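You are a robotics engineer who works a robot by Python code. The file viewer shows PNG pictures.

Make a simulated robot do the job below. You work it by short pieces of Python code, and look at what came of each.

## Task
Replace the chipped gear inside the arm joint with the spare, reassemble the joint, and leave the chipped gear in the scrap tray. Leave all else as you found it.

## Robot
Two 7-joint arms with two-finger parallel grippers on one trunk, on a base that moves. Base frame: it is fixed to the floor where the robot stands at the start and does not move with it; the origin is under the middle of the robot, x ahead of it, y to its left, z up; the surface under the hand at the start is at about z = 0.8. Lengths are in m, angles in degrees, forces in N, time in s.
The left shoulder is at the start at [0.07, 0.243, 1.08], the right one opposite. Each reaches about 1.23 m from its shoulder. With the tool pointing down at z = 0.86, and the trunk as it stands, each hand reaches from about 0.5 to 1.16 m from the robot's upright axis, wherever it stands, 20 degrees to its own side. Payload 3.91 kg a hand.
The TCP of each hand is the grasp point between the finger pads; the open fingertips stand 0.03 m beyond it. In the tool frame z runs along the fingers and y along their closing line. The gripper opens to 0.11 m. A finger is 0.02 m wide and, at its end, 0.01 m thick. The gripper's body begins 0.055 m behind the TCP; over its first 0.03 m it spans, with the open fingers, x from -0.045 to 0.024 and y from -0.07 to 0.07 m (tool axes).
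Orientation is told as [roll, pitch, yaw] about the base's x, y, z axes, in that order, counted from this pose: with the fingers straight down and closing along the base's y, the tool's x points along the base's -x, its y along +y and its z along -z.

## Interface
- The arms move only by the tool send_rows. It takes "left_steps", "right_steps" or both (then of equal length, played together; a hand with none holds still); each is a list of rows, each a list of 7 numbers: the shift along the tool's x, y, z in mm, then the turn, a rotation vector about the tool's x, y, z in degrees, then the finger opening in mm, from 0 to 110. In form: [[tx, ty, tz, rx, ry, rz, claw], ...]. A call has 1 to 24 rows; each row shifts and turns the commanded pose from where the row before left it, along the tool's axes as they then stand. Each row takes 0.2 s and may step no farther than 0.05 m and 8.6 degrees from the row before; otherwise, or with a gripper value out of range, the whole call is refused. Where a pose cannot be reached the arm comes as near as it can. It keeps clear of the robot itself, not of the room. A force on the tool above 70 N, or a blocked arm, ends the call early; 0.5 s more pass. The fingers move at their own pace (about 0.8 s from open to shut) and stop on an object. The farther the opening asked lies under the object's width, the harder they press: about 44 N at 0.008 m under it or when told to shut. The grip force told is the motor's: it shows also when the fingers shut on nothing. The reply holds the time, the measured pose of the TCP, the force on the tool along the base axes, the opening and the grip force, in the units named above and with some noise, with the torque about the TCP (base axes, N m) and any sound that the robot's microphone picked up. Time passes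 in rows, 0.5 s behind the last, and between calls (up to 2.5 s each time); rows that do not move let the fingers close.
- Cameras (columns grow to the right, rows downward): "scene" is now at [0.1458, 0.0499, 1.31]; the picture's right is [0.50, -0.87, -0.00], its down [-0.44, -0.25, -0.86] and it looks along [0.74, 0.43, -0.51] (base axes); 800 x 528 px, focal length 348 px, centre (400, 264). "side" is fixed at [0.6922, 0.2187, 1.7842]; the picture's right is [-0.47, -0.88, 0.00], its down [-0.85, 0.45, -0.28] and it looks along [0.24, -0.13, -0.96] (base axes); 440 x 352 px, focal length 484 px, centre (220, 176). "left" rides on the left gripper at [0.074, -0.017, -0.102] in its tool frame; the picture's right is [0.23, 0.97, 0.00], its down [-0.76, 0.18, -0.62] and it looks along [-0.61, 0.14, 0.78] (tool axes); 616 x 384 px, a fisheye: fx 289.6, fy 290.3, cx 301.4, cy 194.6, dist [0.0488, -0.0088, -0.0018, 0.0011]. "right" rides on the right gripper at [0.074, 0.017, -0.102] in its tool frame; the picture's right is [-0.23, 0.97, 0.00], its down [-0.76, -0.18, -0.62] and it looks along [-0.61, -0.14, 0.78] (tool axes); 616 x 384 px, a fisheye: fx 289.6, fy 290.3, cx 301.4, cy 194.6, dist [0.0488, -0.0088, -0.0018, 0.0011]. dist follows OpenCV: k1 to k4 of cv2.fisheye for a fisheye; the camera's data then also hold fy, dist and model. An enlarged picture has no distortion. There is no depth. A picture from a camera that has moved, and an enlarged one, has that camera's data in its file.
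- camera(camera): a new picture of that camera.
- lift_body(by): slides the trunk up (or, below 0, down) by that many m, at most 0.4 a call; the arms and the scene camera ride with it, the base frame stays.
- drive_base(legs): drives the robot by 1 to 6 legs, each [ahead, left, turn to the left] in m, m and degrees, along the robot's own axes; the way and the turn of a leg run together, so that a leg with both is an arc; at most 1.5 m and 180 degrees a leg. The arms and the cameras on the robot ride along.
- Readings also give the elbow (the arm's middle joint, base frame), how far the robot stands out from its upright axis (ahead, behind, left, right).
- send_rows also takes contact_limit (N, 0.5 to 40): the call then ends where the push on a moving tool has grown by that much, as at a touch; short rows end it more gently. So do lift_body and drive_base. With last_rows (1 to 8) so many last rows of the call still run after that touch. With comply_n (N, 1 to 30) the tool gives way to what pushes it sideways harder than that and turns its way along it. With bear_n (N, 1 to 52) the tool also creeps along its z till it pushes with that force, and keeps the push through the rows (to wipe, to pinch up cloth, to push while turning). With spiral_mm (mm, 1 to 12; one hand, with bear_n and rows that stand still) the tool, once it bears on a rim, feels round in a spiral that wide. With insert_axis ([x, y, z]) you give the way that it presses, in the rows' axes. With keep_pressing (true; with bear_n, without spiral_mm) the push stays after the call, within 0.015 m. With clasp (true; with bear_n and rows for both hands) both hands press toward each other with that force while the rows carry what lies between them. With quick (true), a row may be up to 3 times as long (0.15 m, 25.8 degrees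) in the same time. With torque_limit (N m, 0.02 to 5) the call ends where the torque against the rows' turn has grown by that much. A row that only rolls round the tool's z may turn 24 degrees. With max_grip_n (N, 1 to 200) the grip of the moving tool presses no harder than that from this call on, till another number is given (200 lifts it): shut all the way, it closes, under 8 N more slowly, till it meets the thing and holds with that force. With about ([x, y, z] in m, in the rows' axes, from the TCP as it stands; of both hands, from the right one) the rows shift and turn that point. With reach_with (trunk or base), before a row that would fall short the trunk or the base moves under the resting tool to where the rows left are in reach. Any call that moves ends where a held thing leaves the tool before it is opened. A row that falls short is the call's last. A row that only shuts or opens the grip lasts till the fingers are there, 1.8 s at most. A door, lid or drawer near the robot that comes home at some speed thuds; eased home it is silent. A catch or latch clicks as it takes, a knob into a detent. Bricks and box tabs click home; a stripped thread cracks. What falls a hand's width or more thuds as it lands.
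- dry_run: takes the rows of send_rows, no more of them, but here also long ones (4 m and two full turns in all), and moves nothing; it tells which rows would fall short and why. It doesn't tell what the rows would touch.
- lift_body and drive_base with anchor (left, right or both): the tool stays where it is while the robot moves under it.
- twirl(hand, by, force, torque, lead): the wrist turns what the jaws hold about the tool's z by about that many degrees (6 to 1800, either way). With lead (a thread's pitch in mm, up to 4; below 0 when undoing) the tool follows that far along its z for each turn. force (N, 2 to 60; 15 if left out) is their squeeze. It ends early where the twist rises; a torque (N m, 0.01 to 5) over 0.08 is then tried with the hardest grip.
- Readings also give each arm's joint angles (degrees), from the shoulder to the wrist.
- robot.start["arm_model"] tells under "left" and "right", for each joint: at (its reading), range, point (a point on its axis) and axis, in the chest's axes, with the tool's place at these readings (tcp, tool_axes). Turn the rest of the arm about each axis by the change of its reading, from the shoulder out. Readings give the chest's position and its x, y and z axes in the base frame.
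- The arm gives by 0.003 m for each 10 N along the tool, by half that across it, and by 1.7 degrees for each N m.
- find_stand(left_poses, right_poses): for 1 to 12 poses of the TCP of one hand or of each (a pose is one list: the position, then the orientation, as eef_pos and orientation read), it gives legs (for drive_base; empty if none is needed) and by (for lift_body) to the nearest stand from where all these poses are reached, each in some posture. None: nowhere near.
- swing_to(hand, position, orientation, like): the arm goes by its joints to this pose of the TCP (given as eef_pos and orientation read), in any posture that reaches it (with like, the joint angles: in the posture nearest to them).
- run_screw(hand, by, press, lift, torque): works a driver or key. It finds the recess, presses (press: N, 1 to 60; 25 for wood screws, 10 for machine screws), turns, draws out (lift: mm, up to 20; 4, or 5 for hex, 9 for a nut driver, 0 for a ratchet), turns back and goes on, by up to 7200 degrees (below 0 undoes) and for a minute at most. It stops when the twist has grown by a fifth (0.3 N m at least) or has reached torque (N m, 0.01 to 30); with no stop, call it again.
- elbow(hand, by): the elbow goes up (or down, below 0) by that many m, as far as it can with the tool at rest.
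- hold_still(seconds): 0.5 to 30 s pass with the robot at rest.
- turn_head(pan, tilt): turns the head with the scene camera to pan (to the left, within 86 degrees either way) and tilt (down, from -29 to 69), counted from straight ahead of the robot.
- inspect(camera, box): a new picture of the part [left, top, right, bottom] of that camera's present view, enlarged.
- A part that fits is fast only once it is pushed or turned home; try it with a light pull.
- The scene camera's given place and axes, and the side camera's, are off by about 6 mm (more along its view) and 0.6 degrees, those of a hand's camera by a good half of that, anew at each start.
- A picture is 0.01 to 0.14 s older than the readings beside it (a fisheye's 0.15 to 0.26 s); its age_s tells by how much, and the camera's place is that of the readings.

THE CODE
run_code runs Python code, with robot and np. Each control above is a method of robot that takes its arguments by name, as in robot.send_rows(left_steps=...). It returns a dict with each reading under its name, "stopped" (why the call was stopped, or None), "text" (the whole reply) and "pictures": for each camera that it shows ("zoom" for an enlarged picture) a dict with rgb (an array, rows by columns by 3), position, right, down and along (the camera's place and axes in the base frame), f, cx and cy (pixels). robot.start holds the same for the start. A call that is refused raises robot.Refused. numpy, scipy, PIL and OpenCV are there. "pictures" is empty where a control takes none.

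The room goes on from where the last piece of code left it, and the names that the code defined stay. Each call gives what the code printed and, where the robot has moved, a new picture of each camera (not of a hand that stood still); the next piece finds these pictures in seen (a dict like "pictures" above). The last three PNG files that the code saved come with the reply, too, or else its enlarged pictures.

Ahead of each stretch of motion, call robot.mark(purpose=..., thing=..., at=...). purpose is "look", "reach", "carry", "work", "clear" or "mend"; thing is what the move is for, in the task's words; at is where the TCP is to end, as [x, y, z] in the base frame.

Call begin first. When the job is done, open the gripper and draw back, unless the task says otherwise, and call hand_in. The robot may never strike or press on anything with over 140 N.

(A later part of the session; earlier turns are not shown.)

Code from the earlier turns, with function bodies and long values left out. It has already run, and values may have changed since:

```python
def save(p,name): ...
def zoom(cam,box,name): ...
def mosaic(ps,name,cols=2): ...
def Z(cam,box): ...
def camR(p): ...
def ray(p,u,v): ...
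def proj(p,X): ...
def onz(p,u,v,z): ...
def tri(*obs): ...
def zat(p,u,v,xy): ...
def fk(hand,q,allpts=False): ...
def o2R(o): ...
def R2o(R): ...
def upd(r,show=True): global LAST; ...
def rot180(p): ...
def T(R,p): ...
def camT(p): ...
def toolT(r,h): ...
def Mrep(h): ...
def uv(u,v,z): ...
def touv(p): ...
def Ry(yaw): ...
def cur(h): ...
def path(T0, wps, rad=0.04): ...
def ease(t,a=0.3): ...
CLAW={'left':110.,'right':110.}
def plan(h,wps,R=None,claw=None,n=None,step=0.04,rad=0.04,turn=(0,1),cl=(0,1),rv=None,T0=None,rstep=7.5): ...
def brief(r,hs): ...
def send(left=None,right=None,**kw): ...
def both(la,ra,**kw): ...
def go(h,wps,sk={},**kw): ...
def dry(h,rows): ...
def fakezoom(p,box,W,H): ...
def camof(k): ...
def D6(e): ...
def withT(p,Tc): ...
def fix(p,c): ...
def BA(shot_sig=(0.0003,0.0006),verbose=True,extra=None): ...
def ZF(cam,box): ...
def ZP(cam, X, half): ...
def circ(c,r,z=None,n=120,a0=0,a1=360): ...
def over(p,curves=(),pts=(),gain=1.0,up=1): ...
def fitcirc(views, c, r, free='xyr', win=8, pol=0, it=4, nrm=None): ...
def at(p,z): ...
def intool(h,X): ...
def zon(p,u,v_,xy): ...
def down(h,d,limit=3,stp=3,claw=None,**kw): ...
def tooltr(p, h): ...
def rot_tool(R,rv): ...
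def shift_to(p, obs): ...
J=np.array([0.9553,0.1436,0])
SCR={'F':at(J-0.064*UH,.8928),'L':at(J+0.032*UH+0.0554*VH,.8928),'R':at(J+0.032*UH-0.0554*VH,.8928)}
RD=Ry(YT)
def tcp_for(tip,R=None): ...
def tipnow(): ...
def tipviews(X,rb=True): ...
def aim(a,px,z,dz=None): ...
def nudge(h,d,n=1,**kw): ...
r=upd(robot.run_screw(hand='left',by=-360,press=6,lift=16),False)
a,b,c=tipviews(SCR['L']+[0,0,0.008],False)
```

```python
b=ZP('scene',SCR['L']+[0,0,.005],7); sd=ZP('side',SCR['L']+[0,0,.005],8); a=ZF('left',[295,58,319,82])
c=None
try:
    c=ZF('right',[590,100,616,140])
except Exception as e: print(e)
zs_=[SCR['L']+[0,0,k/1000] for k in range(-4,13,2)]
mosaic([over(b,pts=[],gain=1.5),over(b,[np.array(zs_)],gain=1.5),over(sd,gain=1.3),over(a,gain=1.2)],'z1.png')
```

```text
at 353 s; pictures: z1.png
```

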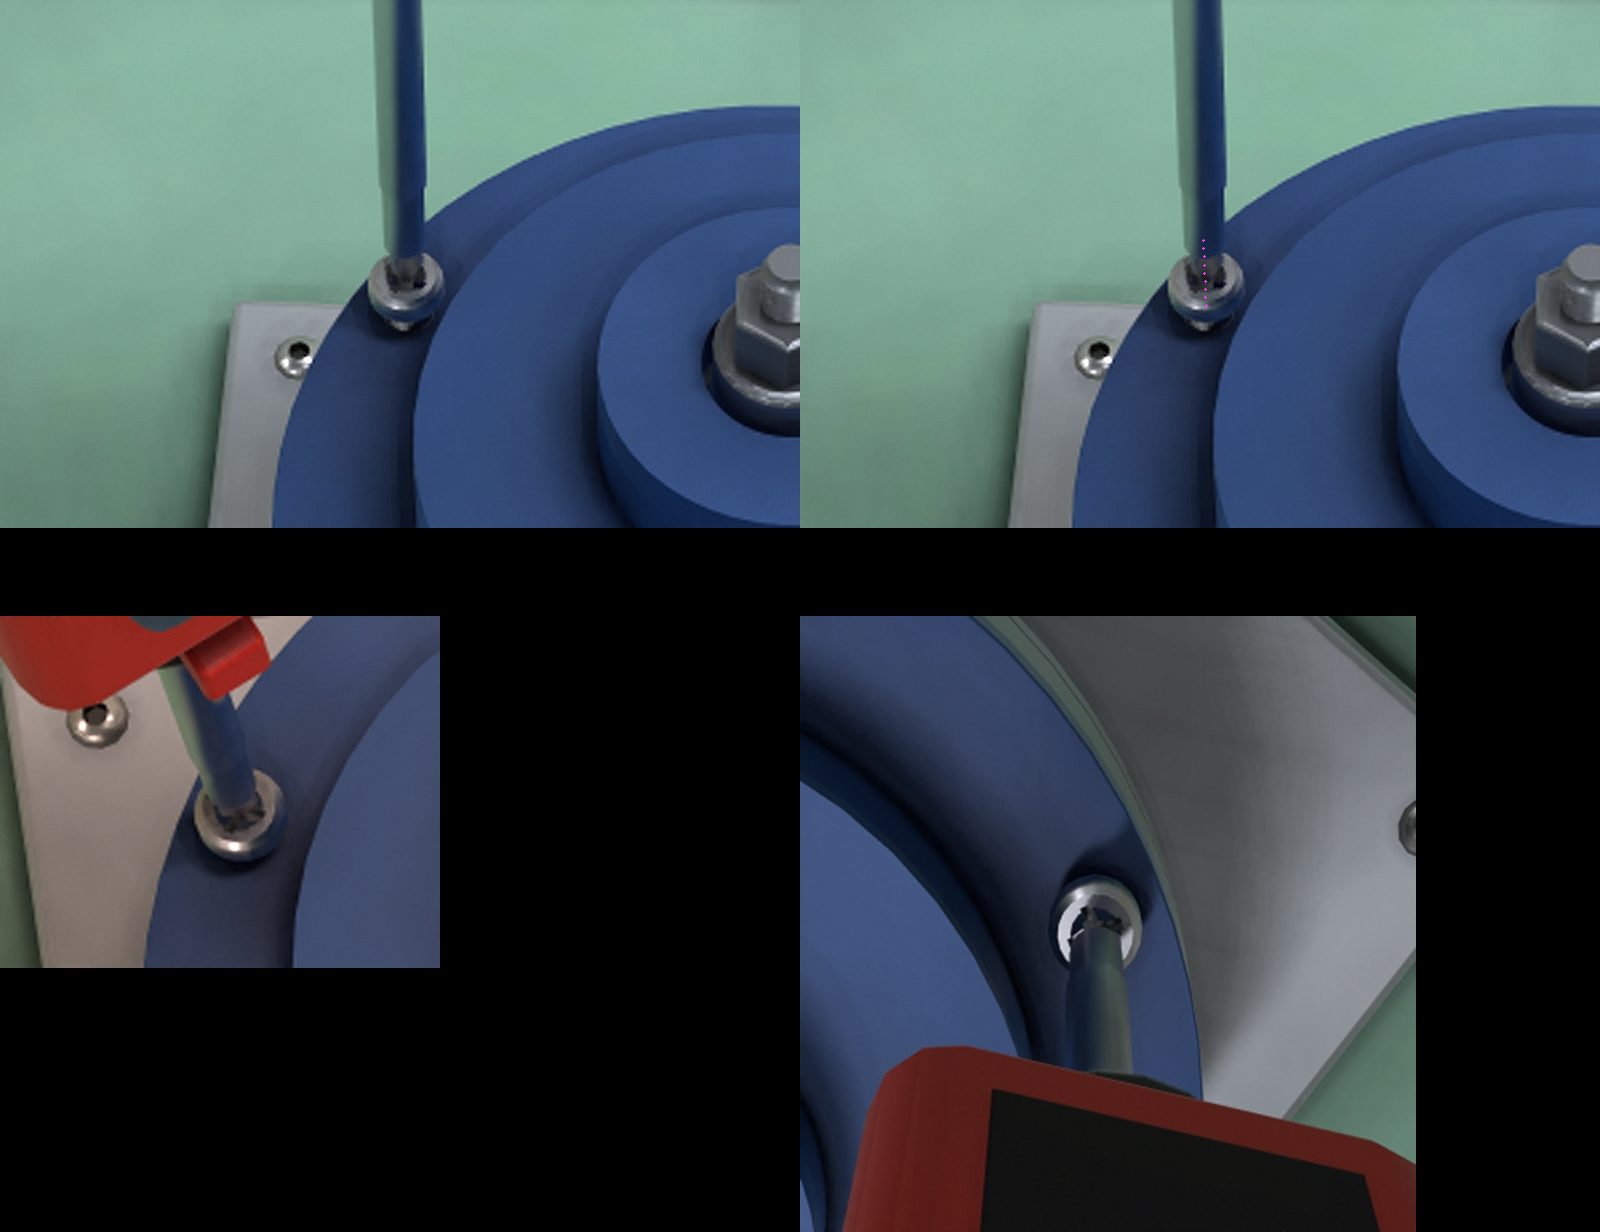

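```python
robot.mark(purpose='mend',thing='left cover screw: seat the bit and free the last thread',at=list(tcp_for(SCR['L']+[0,0,0.001])))
r=send(left=[[0,0,0,0,0,0,0]]*4+[[0,0,0,0,0,-5.5,0]]*12+[[0,0,0,0,0,0,0]]*3,bear_n=14)
print(tipnow())
a,b,c=tipviews(SCR['L']+[0,0,0.008],False)
```

```text
t 357.1 stopped: None
  > left joints allow a turn about the tool's z of: [250.0, -90.0]
  left cam-pose [0.9989 0.1852 1.079 ] [  0.55  -0.9  -18.52] read [0.9985, 0.1871, 1.081] [0.6, -0.8, -18.7] F [-0.4, 1.2, 10.4] [0.0, 0.85, 10.32] M [0.12, -0.01, -0.03] w 0.0421 g 43.8 q [65.6, 36.8, -73.3, 123.7, 73.2, -102.1, 82.2]
[1.0021 0.1861 0.894 ]
at 363 s; pictures: scene, left, side, z1.png
```

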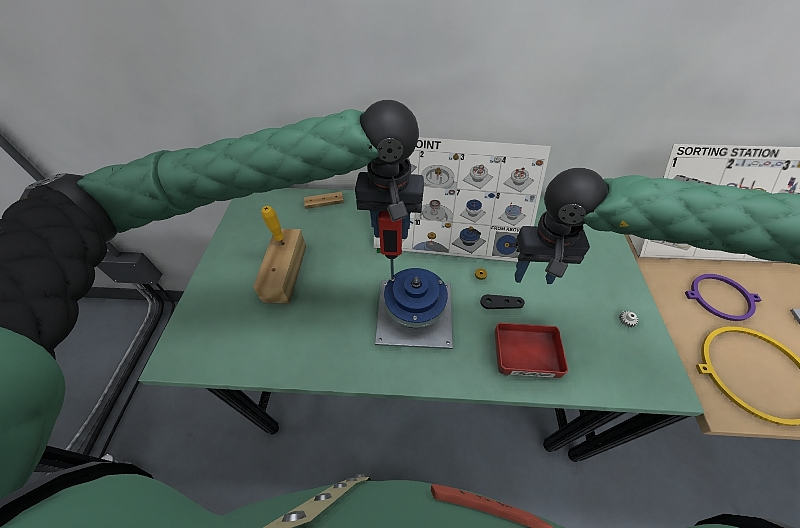

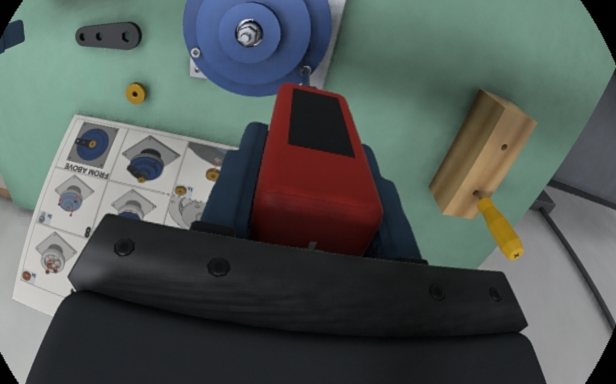

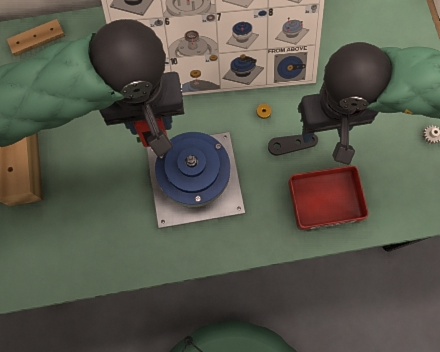

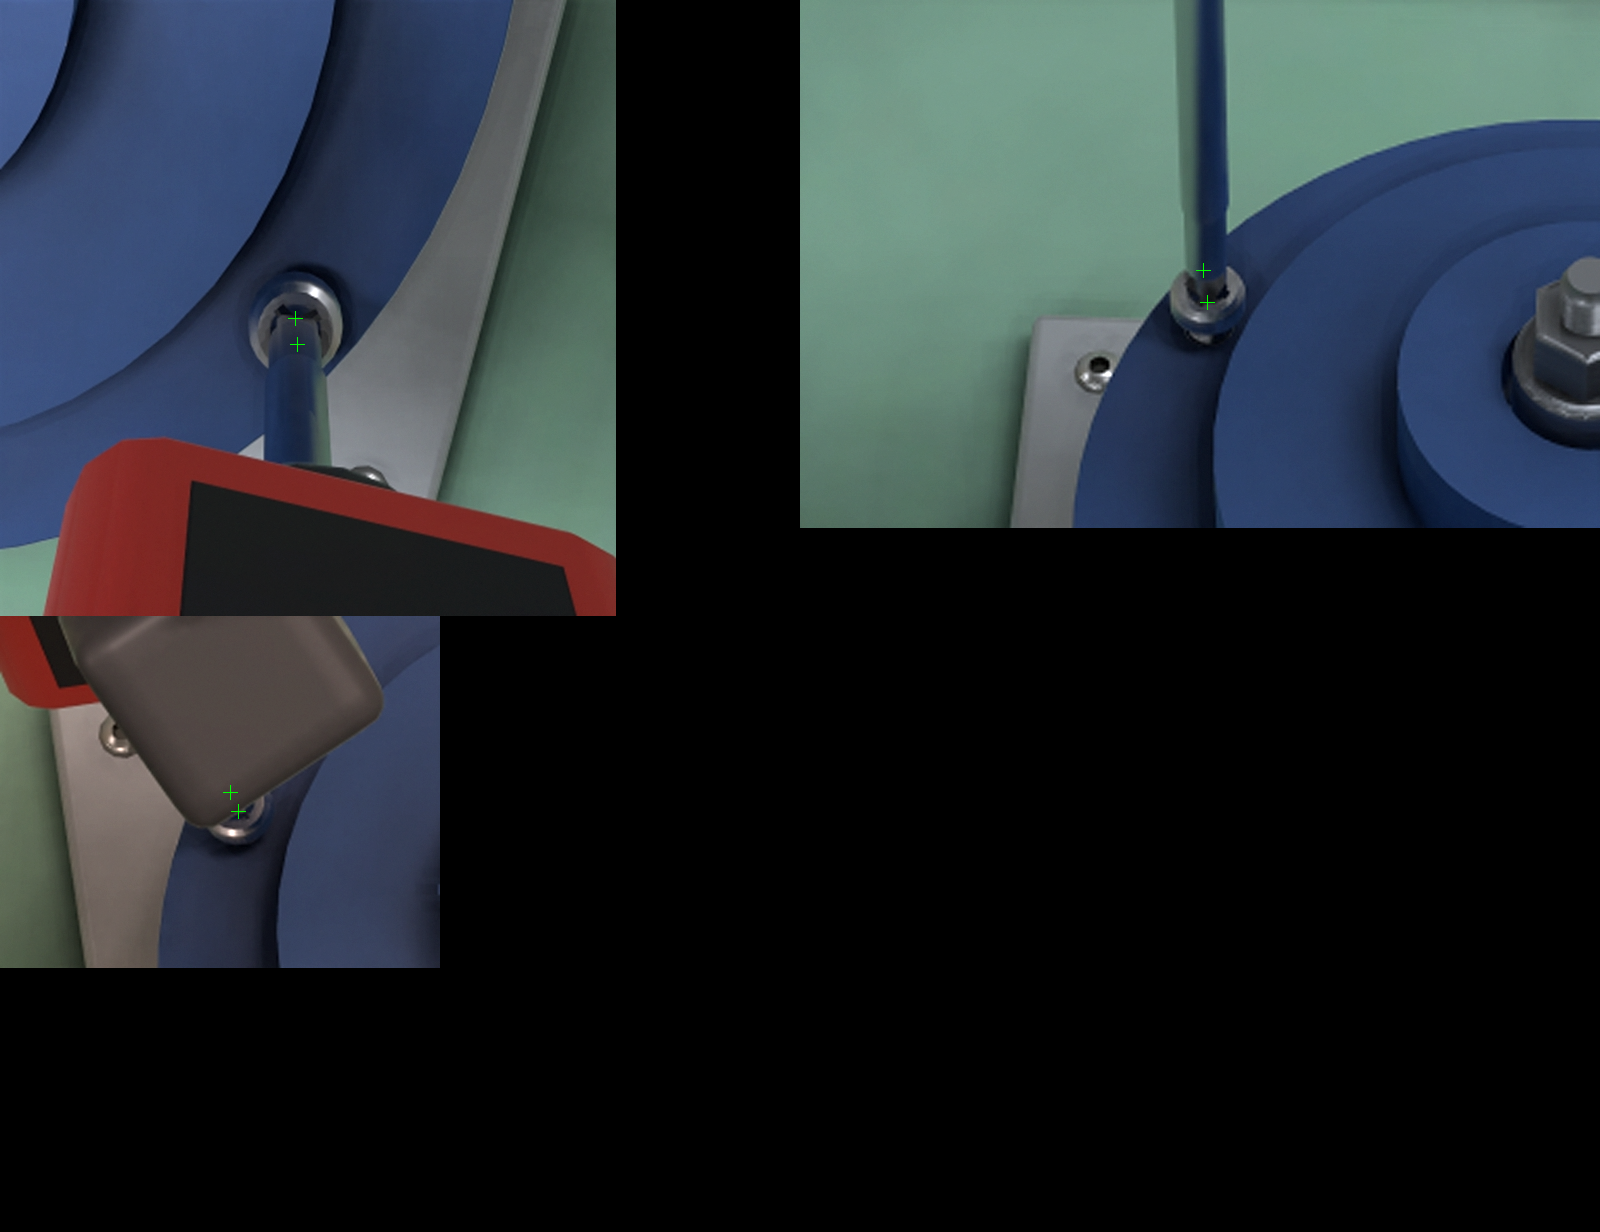

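```python
robot.mark(purpose='carry',thing='left cover screw: draw it out on the magnet',at=list(tcp_for(SCR['L']+[0,0,0.012])))
r=send(left=[[0,0.3,-1,0,0,0,0]]*2+[[0,0,-1,0,0,0,0]]*9)
print(tipnow())
a,b,c=tipviews(SCR['L']+[0,0,0.008],False)
```

```text
t 366.9 stopped: None
  > left joints allow a turn about the tool's z of: [250.0, -90.0]
  left cam-pose [0.999  0.188  1.0843] [  0.59  -0.95 -18.41] read [0.9984, 0.188, 1.084] [0.6, -0.7, -18.4] F [-0.3, -0.5, -2.6]  M [0.01, 0.0, -0.01] w 0.0421 g 43.9 q [65.8, 37.1, -73.0, 124.2, 73.6, -102.4, 82.4]
[1.0025 0.1891 0.8993]
at 367 s; pictures: scene, left, side, z1.png
```

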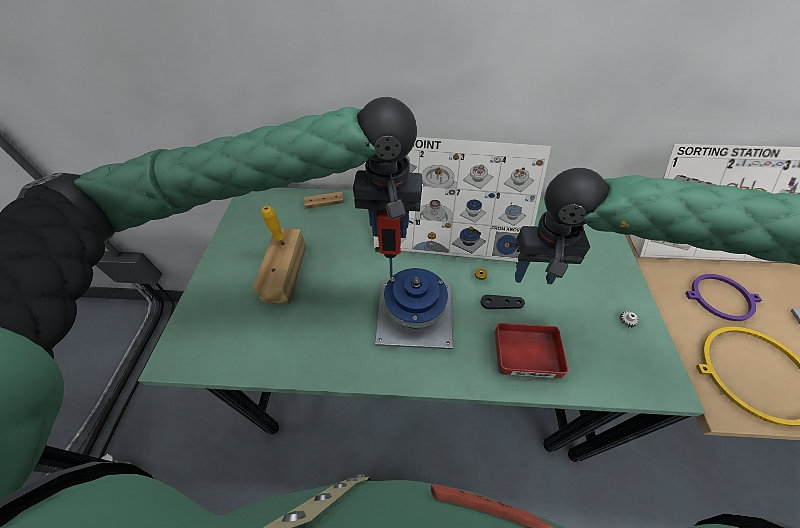

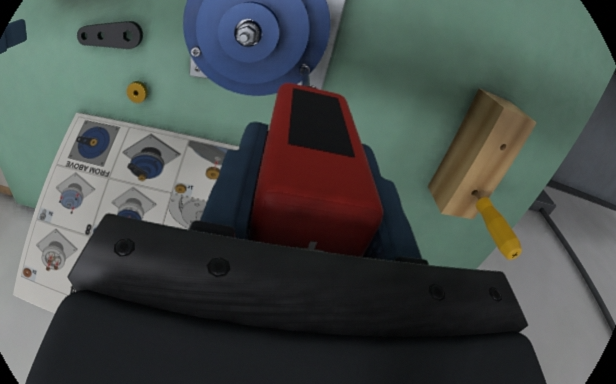

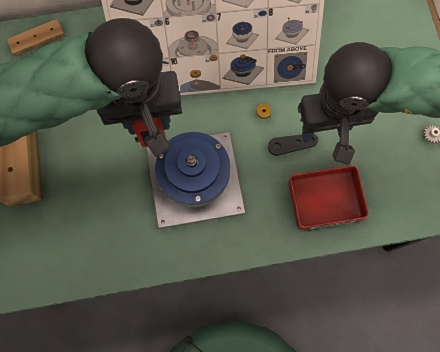

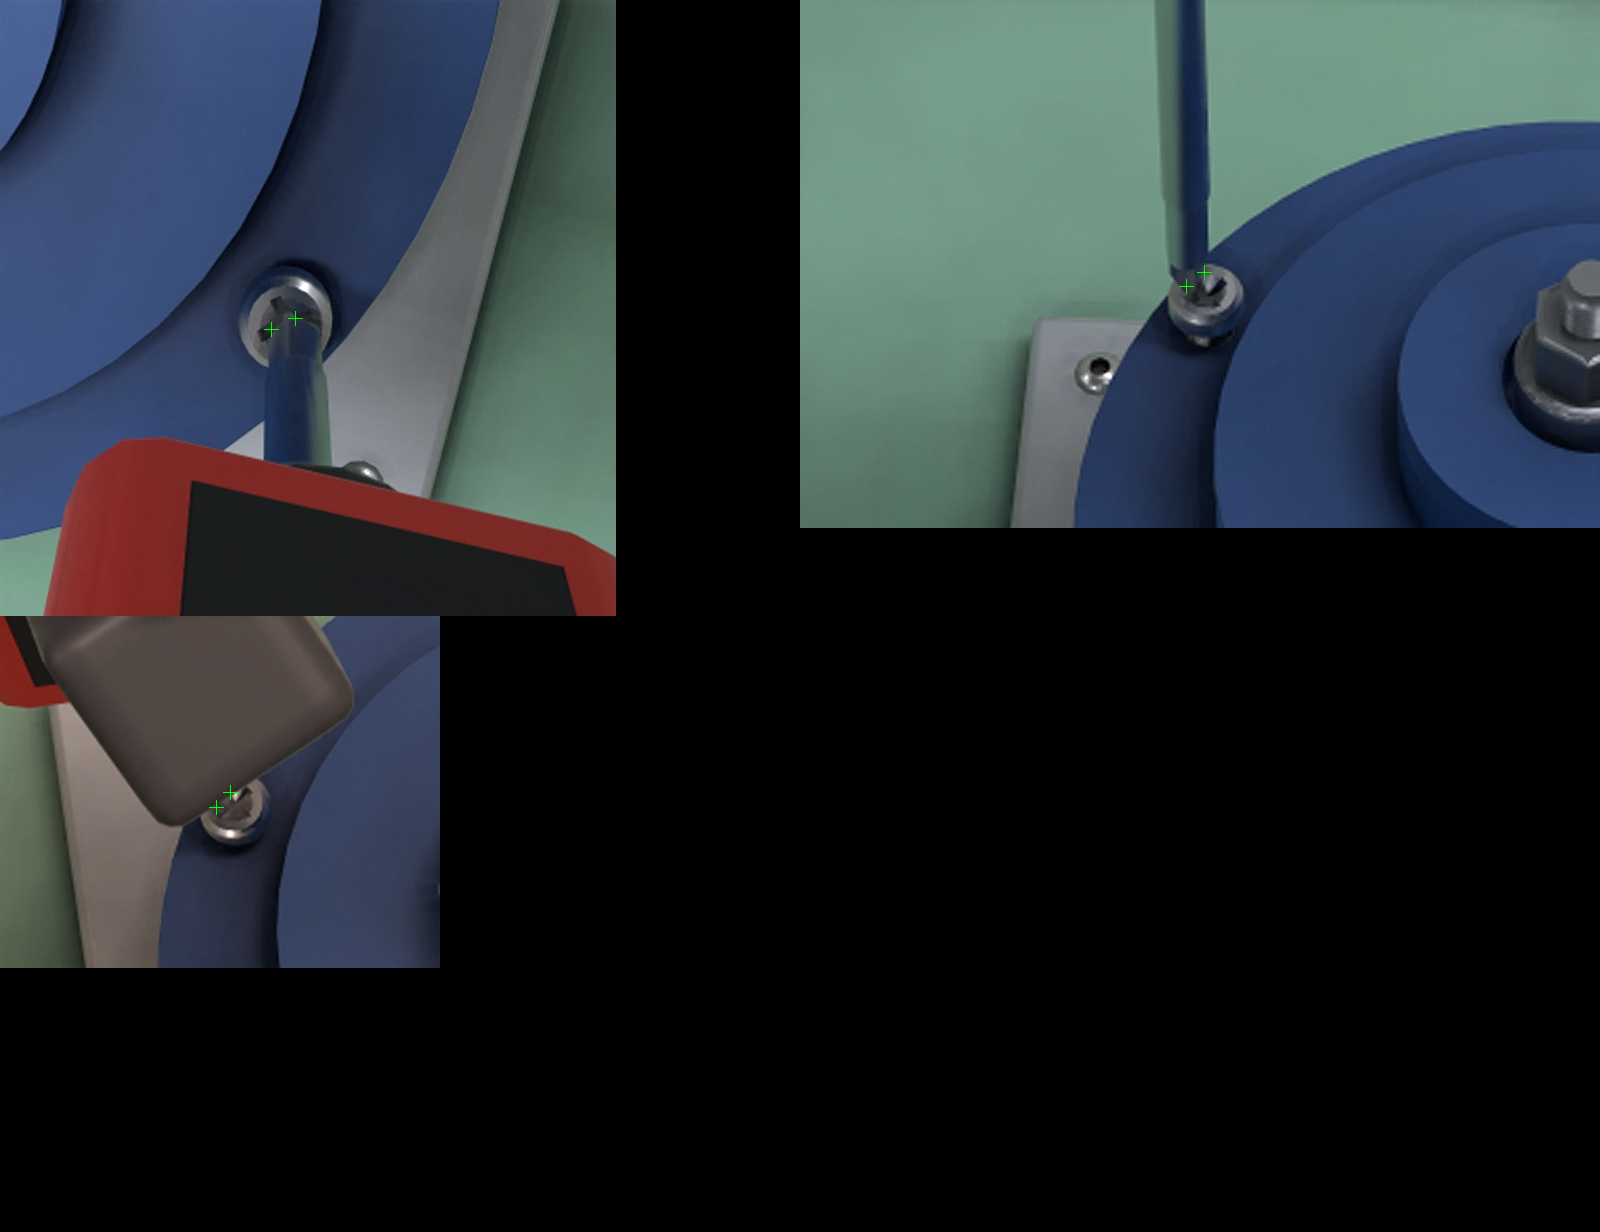

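```python
print(cur('left')[:3,3],R2o(cur('left')[:3,:3]),tipnow())
a,b,c=tipviews(SCR['L']+[0,0,0.0045],False)
```

```text
[0.999  0.188  1.0843] [  0.5858  -0.9547 -18.4109] [1.0025 0.1891 0.8993]
at 367 s; pictures: z1.png
```

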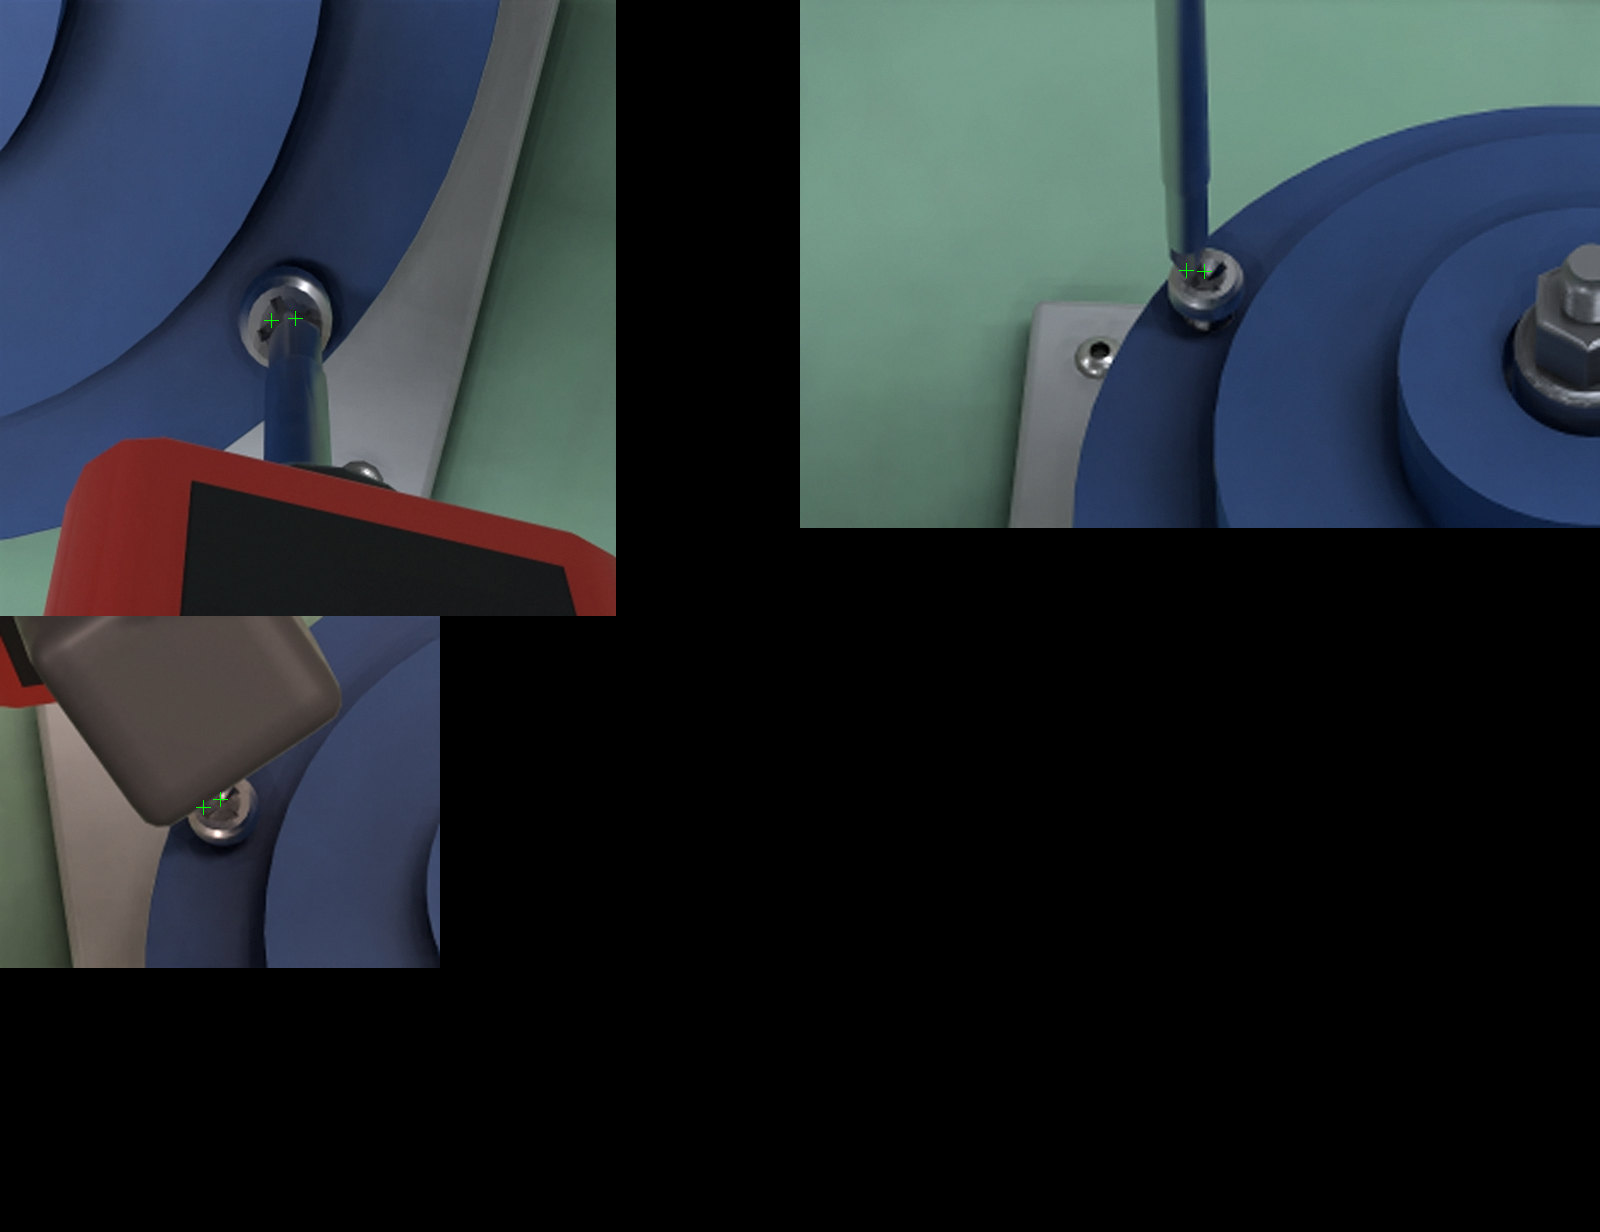

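```python
def still(h,n=2): return [[0,0,0,0,0,0,CLAW[h]]]*n
def go(h,wps,sk={},settle=2,**kw):
    rows=plan(h,wps,**kw); rows+=[[0,0,0,0,0,0,rows[-1][6]]]*settle
    return send(**{h:rows},**sk)
def nudge(h,d,n=1,settle=2,**kw):
    dv=cur(h)[:3,:3].T@np.array(d)*1000/n
    return send(**{h:[[float(dv[0]),float(dv[1]),float(dv[2]),0,0,0,CLAW[h]]]*n+still(h,settle)},**kw)
robot.mark(purpose='mend',thing='left cover screw: centre the bit again',at=list(tcp_for(SCR['L']+[0,0,0.0075])))
r=go('left',[tcp_for(SCR['L']+[0,0,0.0075])],R=RD,n=2,settle=3)
print(tipnow())
a,b,c=tipviews(SCR['L']+[0,0,0.0045],False)
```

```text
t 368.0 stopped: None
  > left joints allow a turn about the tool's z of: [250.0, -90.0]
  left cam-pose [1.0025 0.1857 1.0861] [ -0.14  -0.07 -18.03] read [1.0025, 0.1849, 1.0858] [-0.1, 0.0, -17.9] F [-0.4, 0.2, -2.8] [0.09, -0.02, -3.16] M [-0.01, -0.03, 0.01] w 0.0421 g 44.2 q [65.7, 37.0, -72.4, 123.4, 74.5, -102.1, 82.3]
[1.0025 0.1854 0.9011]
at 368 s; pictures: scene, left, side, z1.png
```

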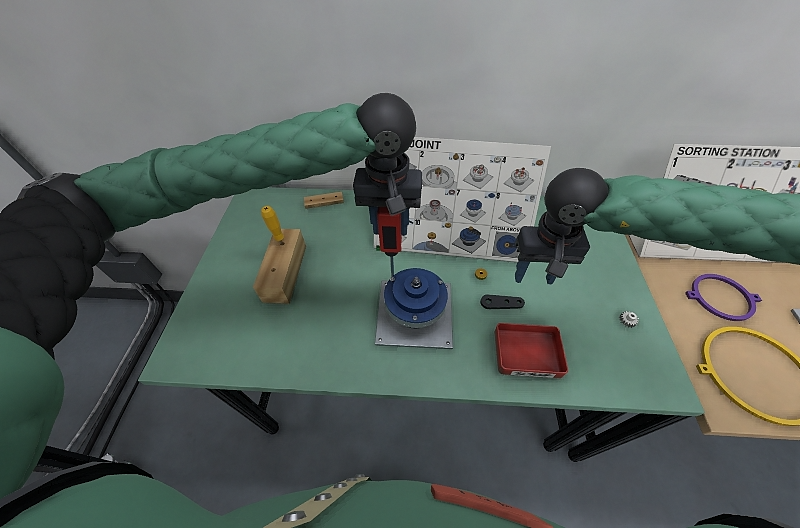

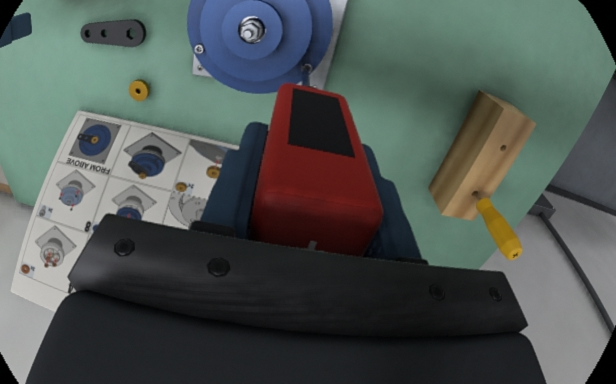

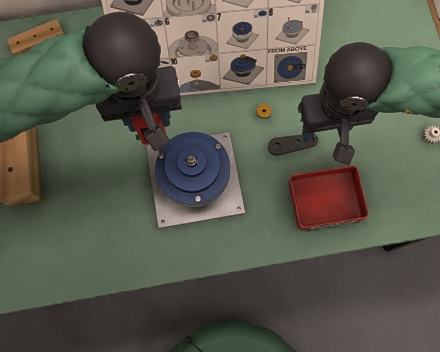

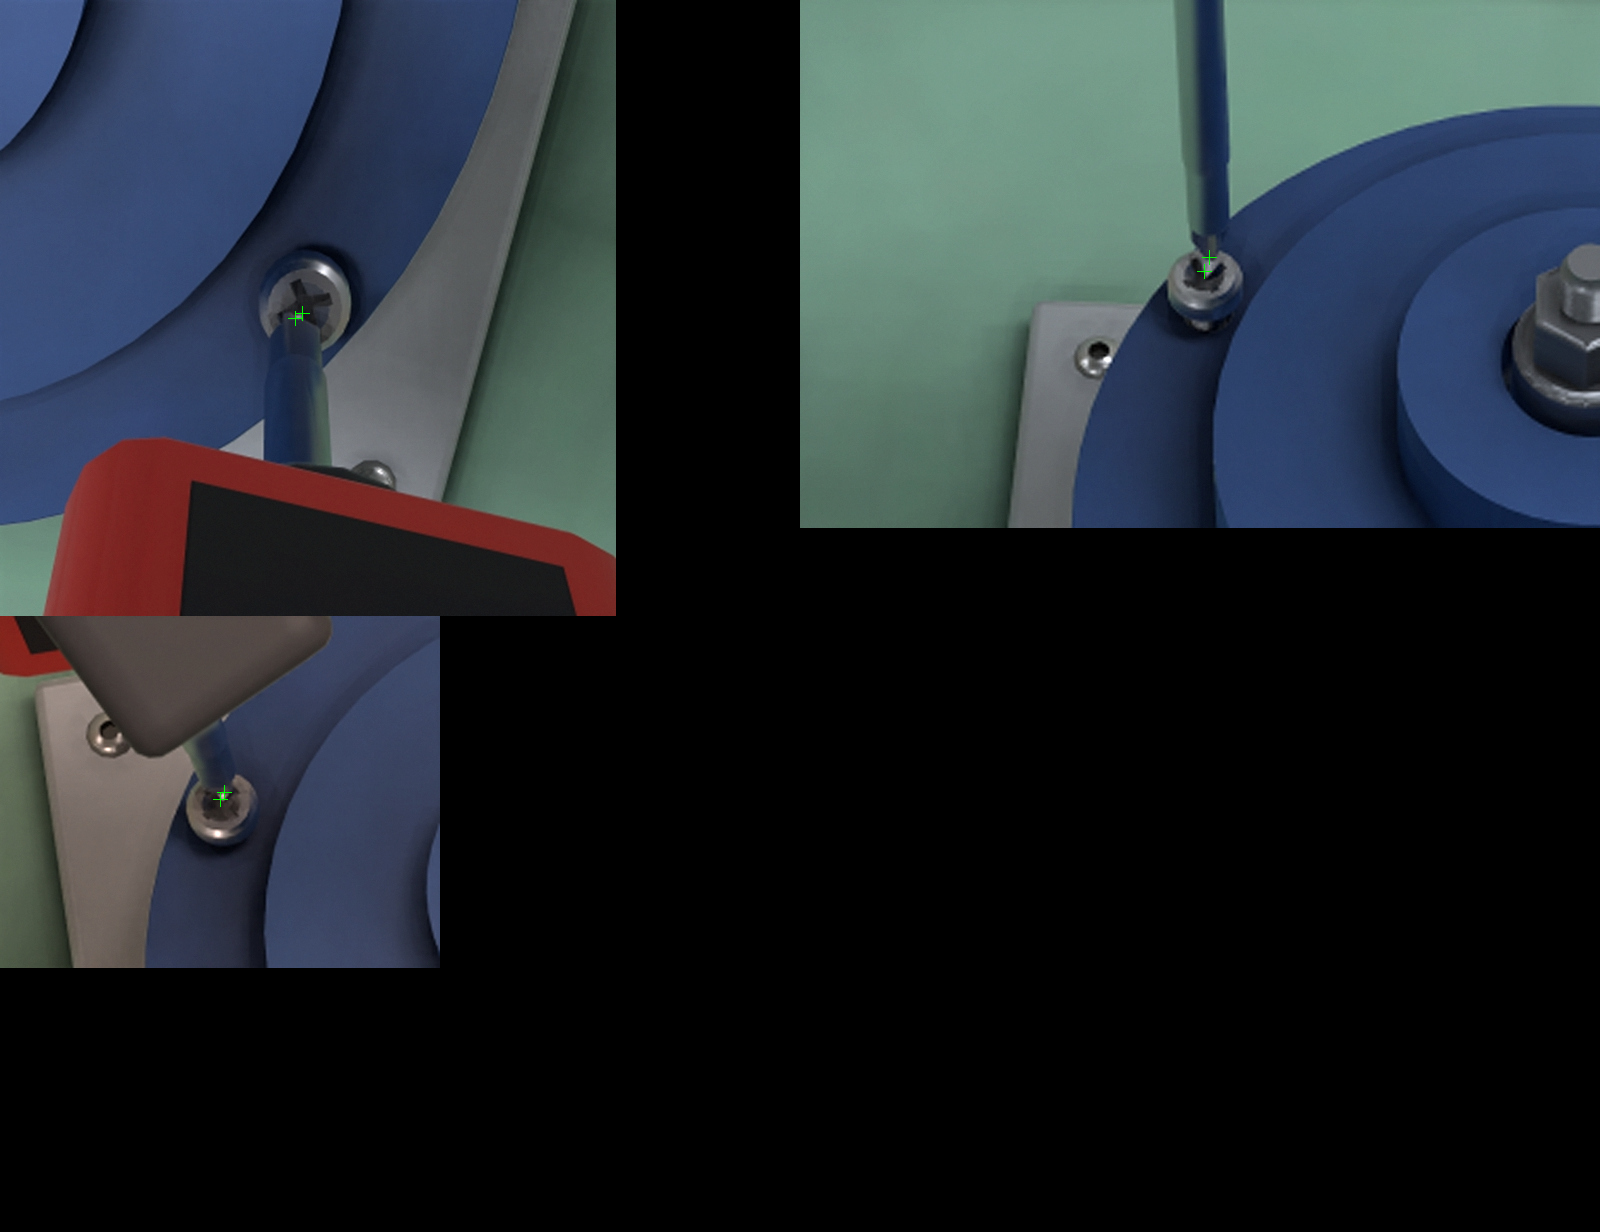

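```python
d=aim(a,(305,308),.8968)
dv=cur('left')[:3,:3].T@d*1000
r=send(left=[[float(dv[0]),float(dv[1]),1,0,0,0,0]]+[[0,0,1,0,0,0,0]]*7+still('left',4))
print(tipnow())
a,b,c=tipviews(SCR['L']+[0,0,0.0045],False)
```

```text
aim error mm (uv) [-0.305   1.1789 -4.298 ]
t 370.5 stopped: None
  > left joints allow a turn about the tool's z of: [250.0, -90.0]
  left cam-pose [1.0028 0.1863 1.079 ] [ -0.17  -0.12 -17.94] read [1.0029, 0.1874, 1.0803] [-0.1, 0.0, -17.9] F [0.8, -0.1, 3.5] [0.19, -0.09, 3.29] M [0.03, 0.02, 0.0] w 0.0421 g 44.2 q [65.3, 37.1, -72.7, 123.3, 73.9, -101.7, 82.1]
[1.0027 0.186  0.894 ]
at 377 s; pictures: scene, left, side, z1.png
```

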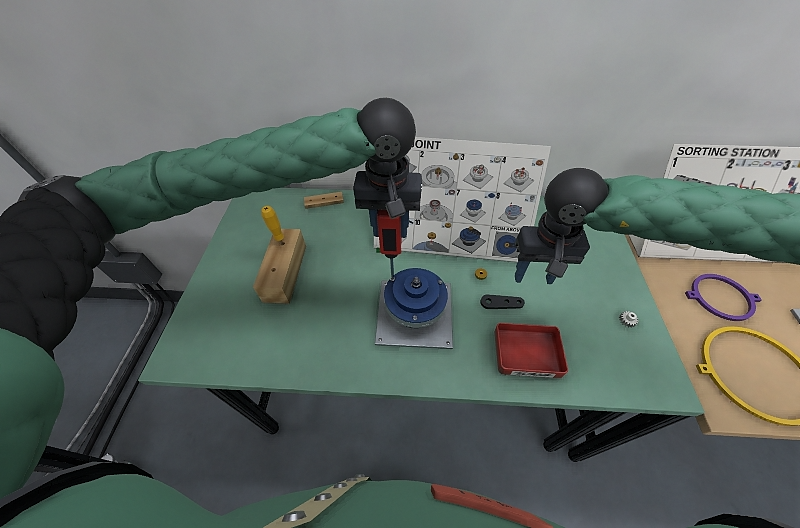

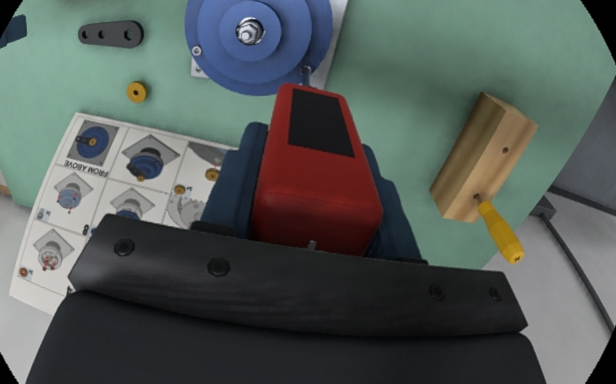

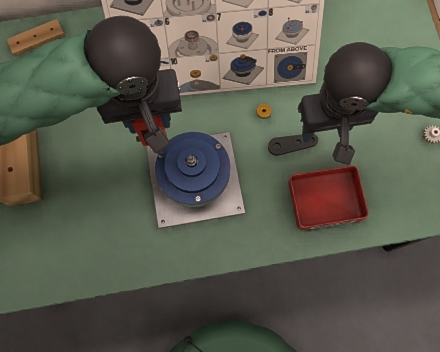

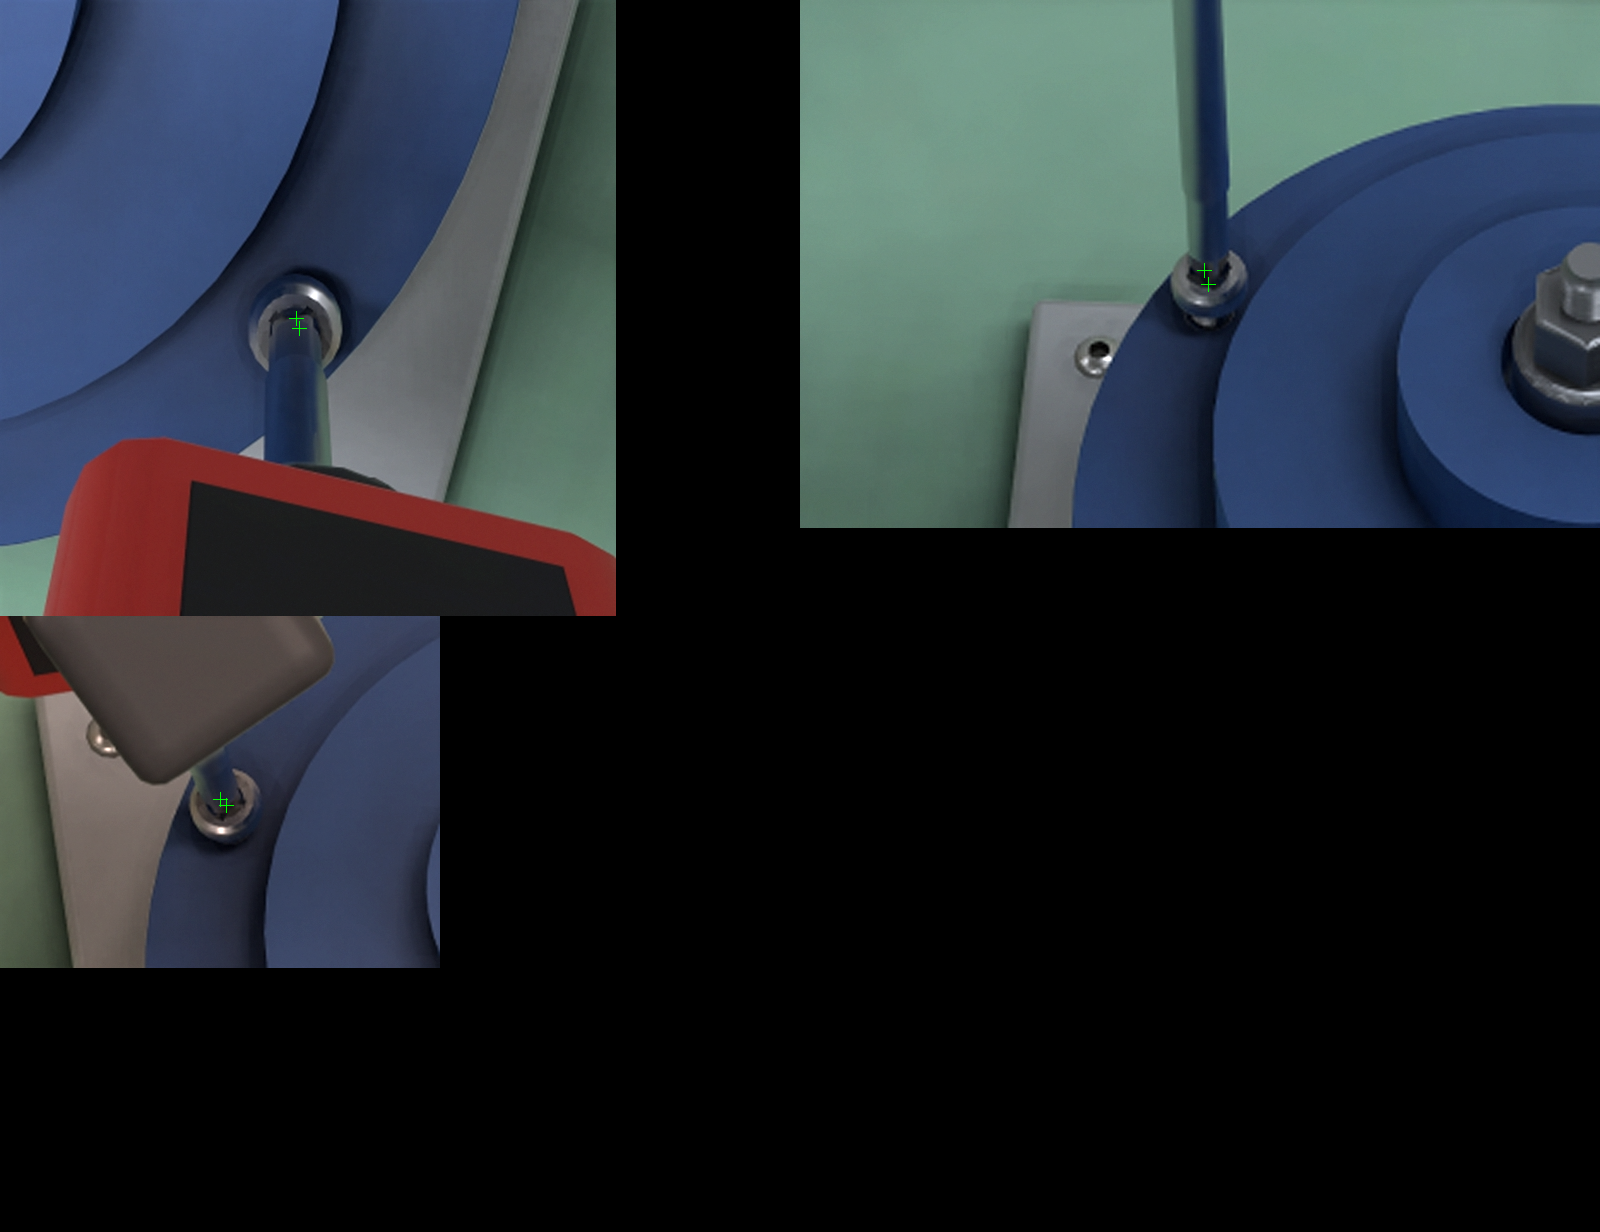

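```python
robot.mark(purpose='carry',thing='left cover screw: draw it out on the magnet',at=list(tcp_for(SCR['L']+[0,0,0.012])))
r=send(left=[[0,0,-0.7,0,0,0,0]]*12+still('left',3))
print(tipnow())
a,b,c=tipviews(SCR['L']+[0,0,0.0045],False)
```

```text
t 381.3 stopped: None
  > left joints allow a turn about the tool's z of: [250.0, -90.0]
  left cam-pose [1.0025 0.186  1.087 ] [ -0.2   -0.05 -17.93] read [1.0012, 0.186, 1.0872] [-0.1, 0.0, -17.9] F [0.7, 0.7, -3.2] [0.25, -0.06, -2.94] M [0.0, 0.0, 0.0] w 0.0421 g 43.7 q [65.7, 37.0, -72.2, 123.6, 74.6, -102.3, 82.4]
[1.0024 0.1856 0.902 ]
at 381 s; pictures: scene, left, side, z1.png
```

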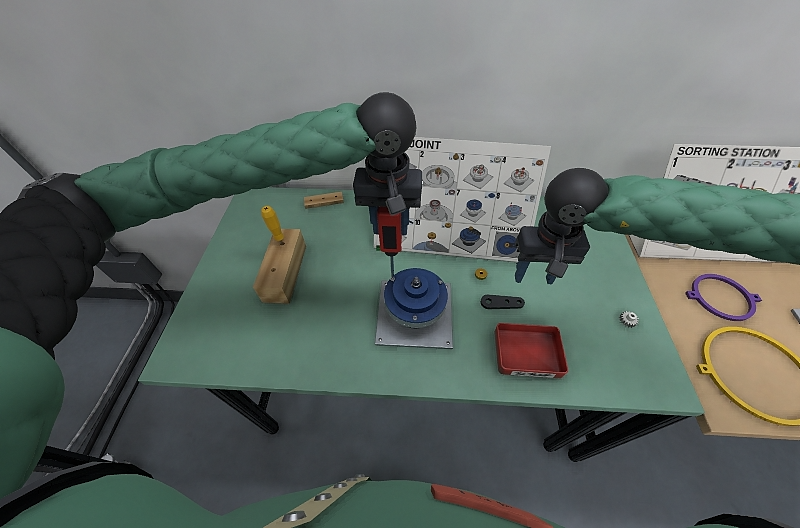

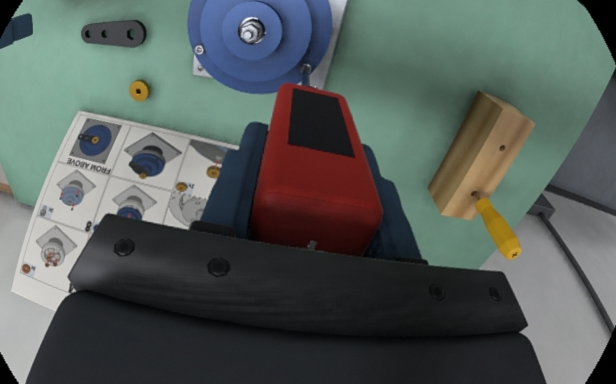

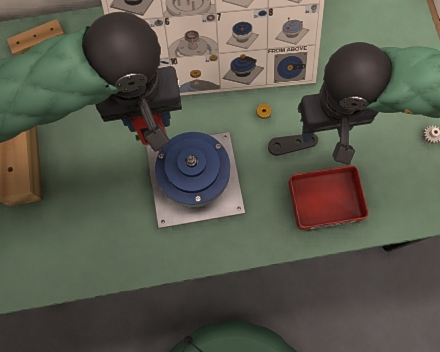

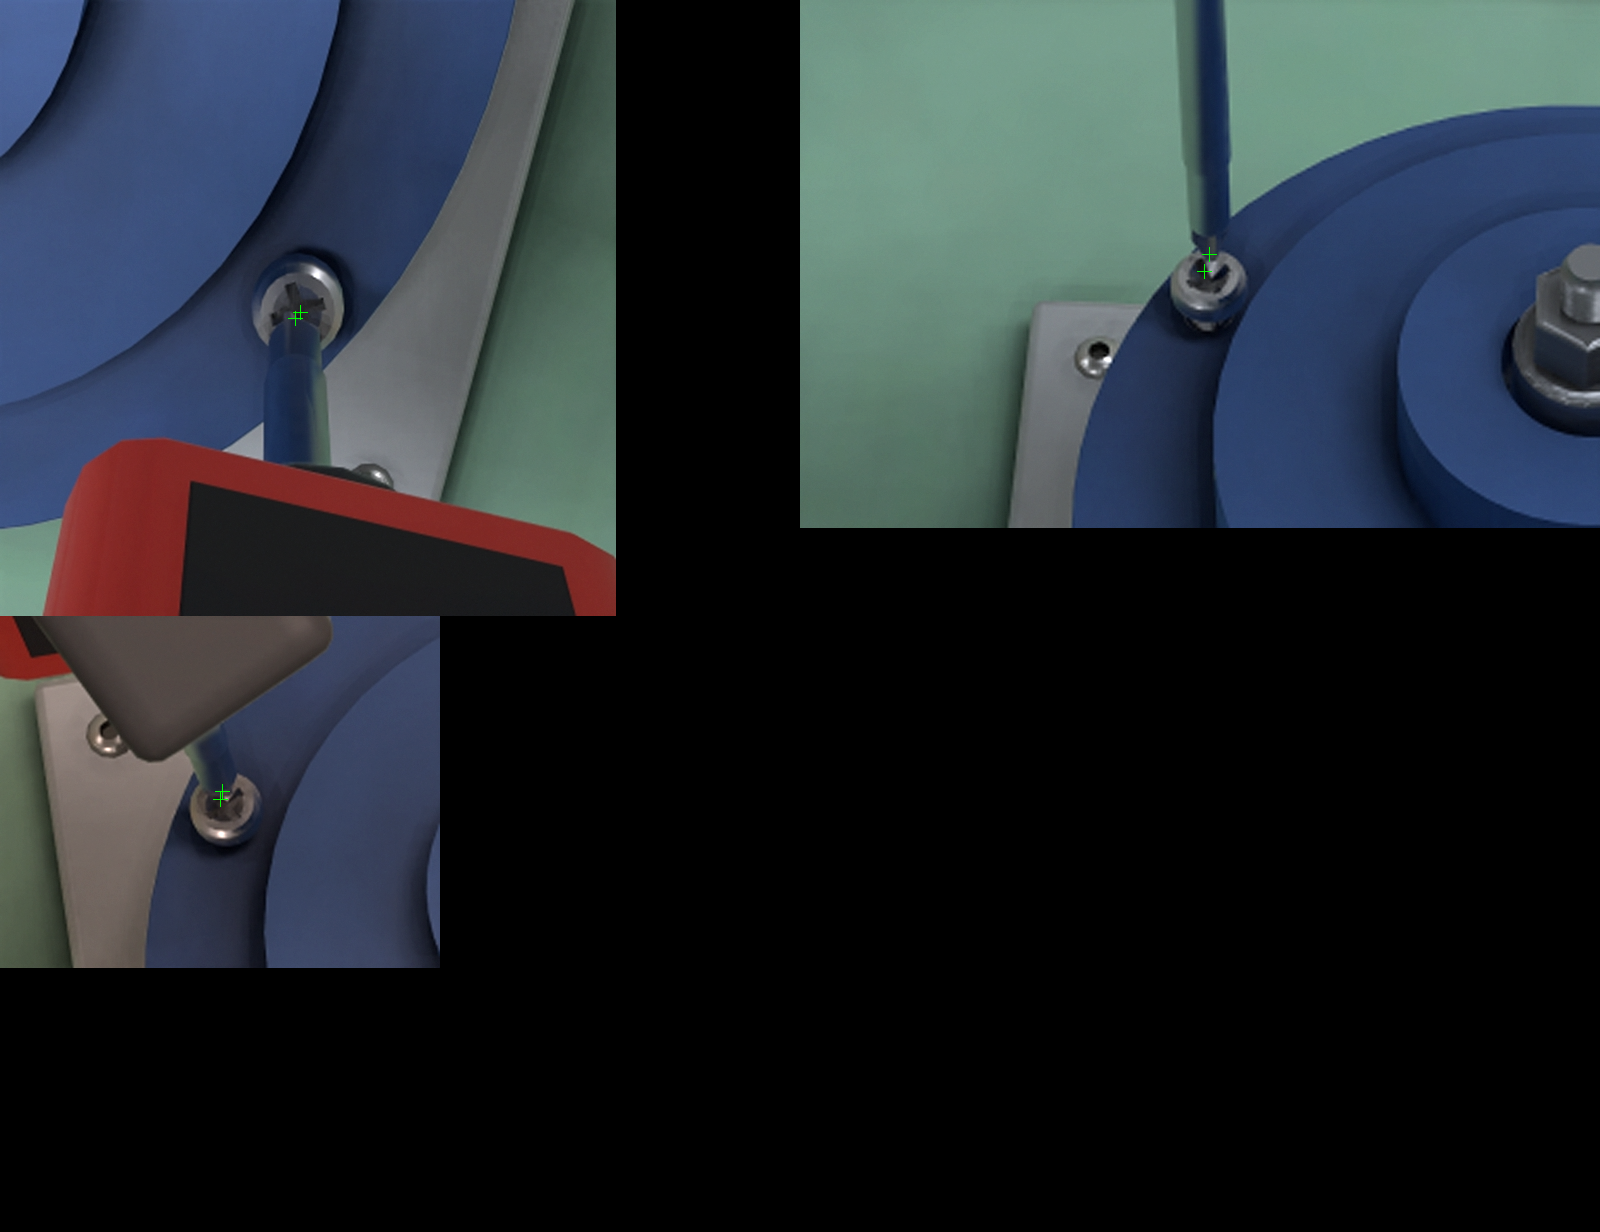

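```python
def hop(k0,k1,h=0.006):
    A,B=SCR[k0],SCR[k1]; m=(A+B)/2-at(J,0); m[2]=0; m=at(J,0.925)+m/np.linalg.norm(m)*0.055
    t0=tipnow()
    return go('left',[tcp_for(at(t0,0.925)),tcp_for(m),tcp_for(at(B,0.925)),tcp_for(B+[0,0,h])],R=RD,rad=[0.012,0.03,0.015],step=0.025,settle=3)
robot.mark(purpose='reach',thing='front cover screw, with the electric screwdriver',at=list(tcp_for(SCR['F']+[0,0,0.005])))
r=hop('L','F'); print(tipnow())
a,b,c=tipviews(SCR['F'],True)
```

```text
t 383.8 stopped: None
  > left joints allow a turn about the tool's z of: [270.0, -80.0]
  left cam-pose [0.8958 0.1641 1.0825] [ -0.13   0.36 -18.39] read [0.8936, 0.1648, 1.0823] [-0.1, 0.6, -18.5] F [0.1, -0.1, -3.4] [0.03, -0.1, -3.33] M [0.0, 0.04, 0.01] w 0.0421 g 43.9 q [70.9, 32.4, -81.5, 131.5, 76.5, -98.9, 96.9]
[0.8945 0.1643 0.8975]
at 384 s; pictures: scene, left, side, z1.png
```

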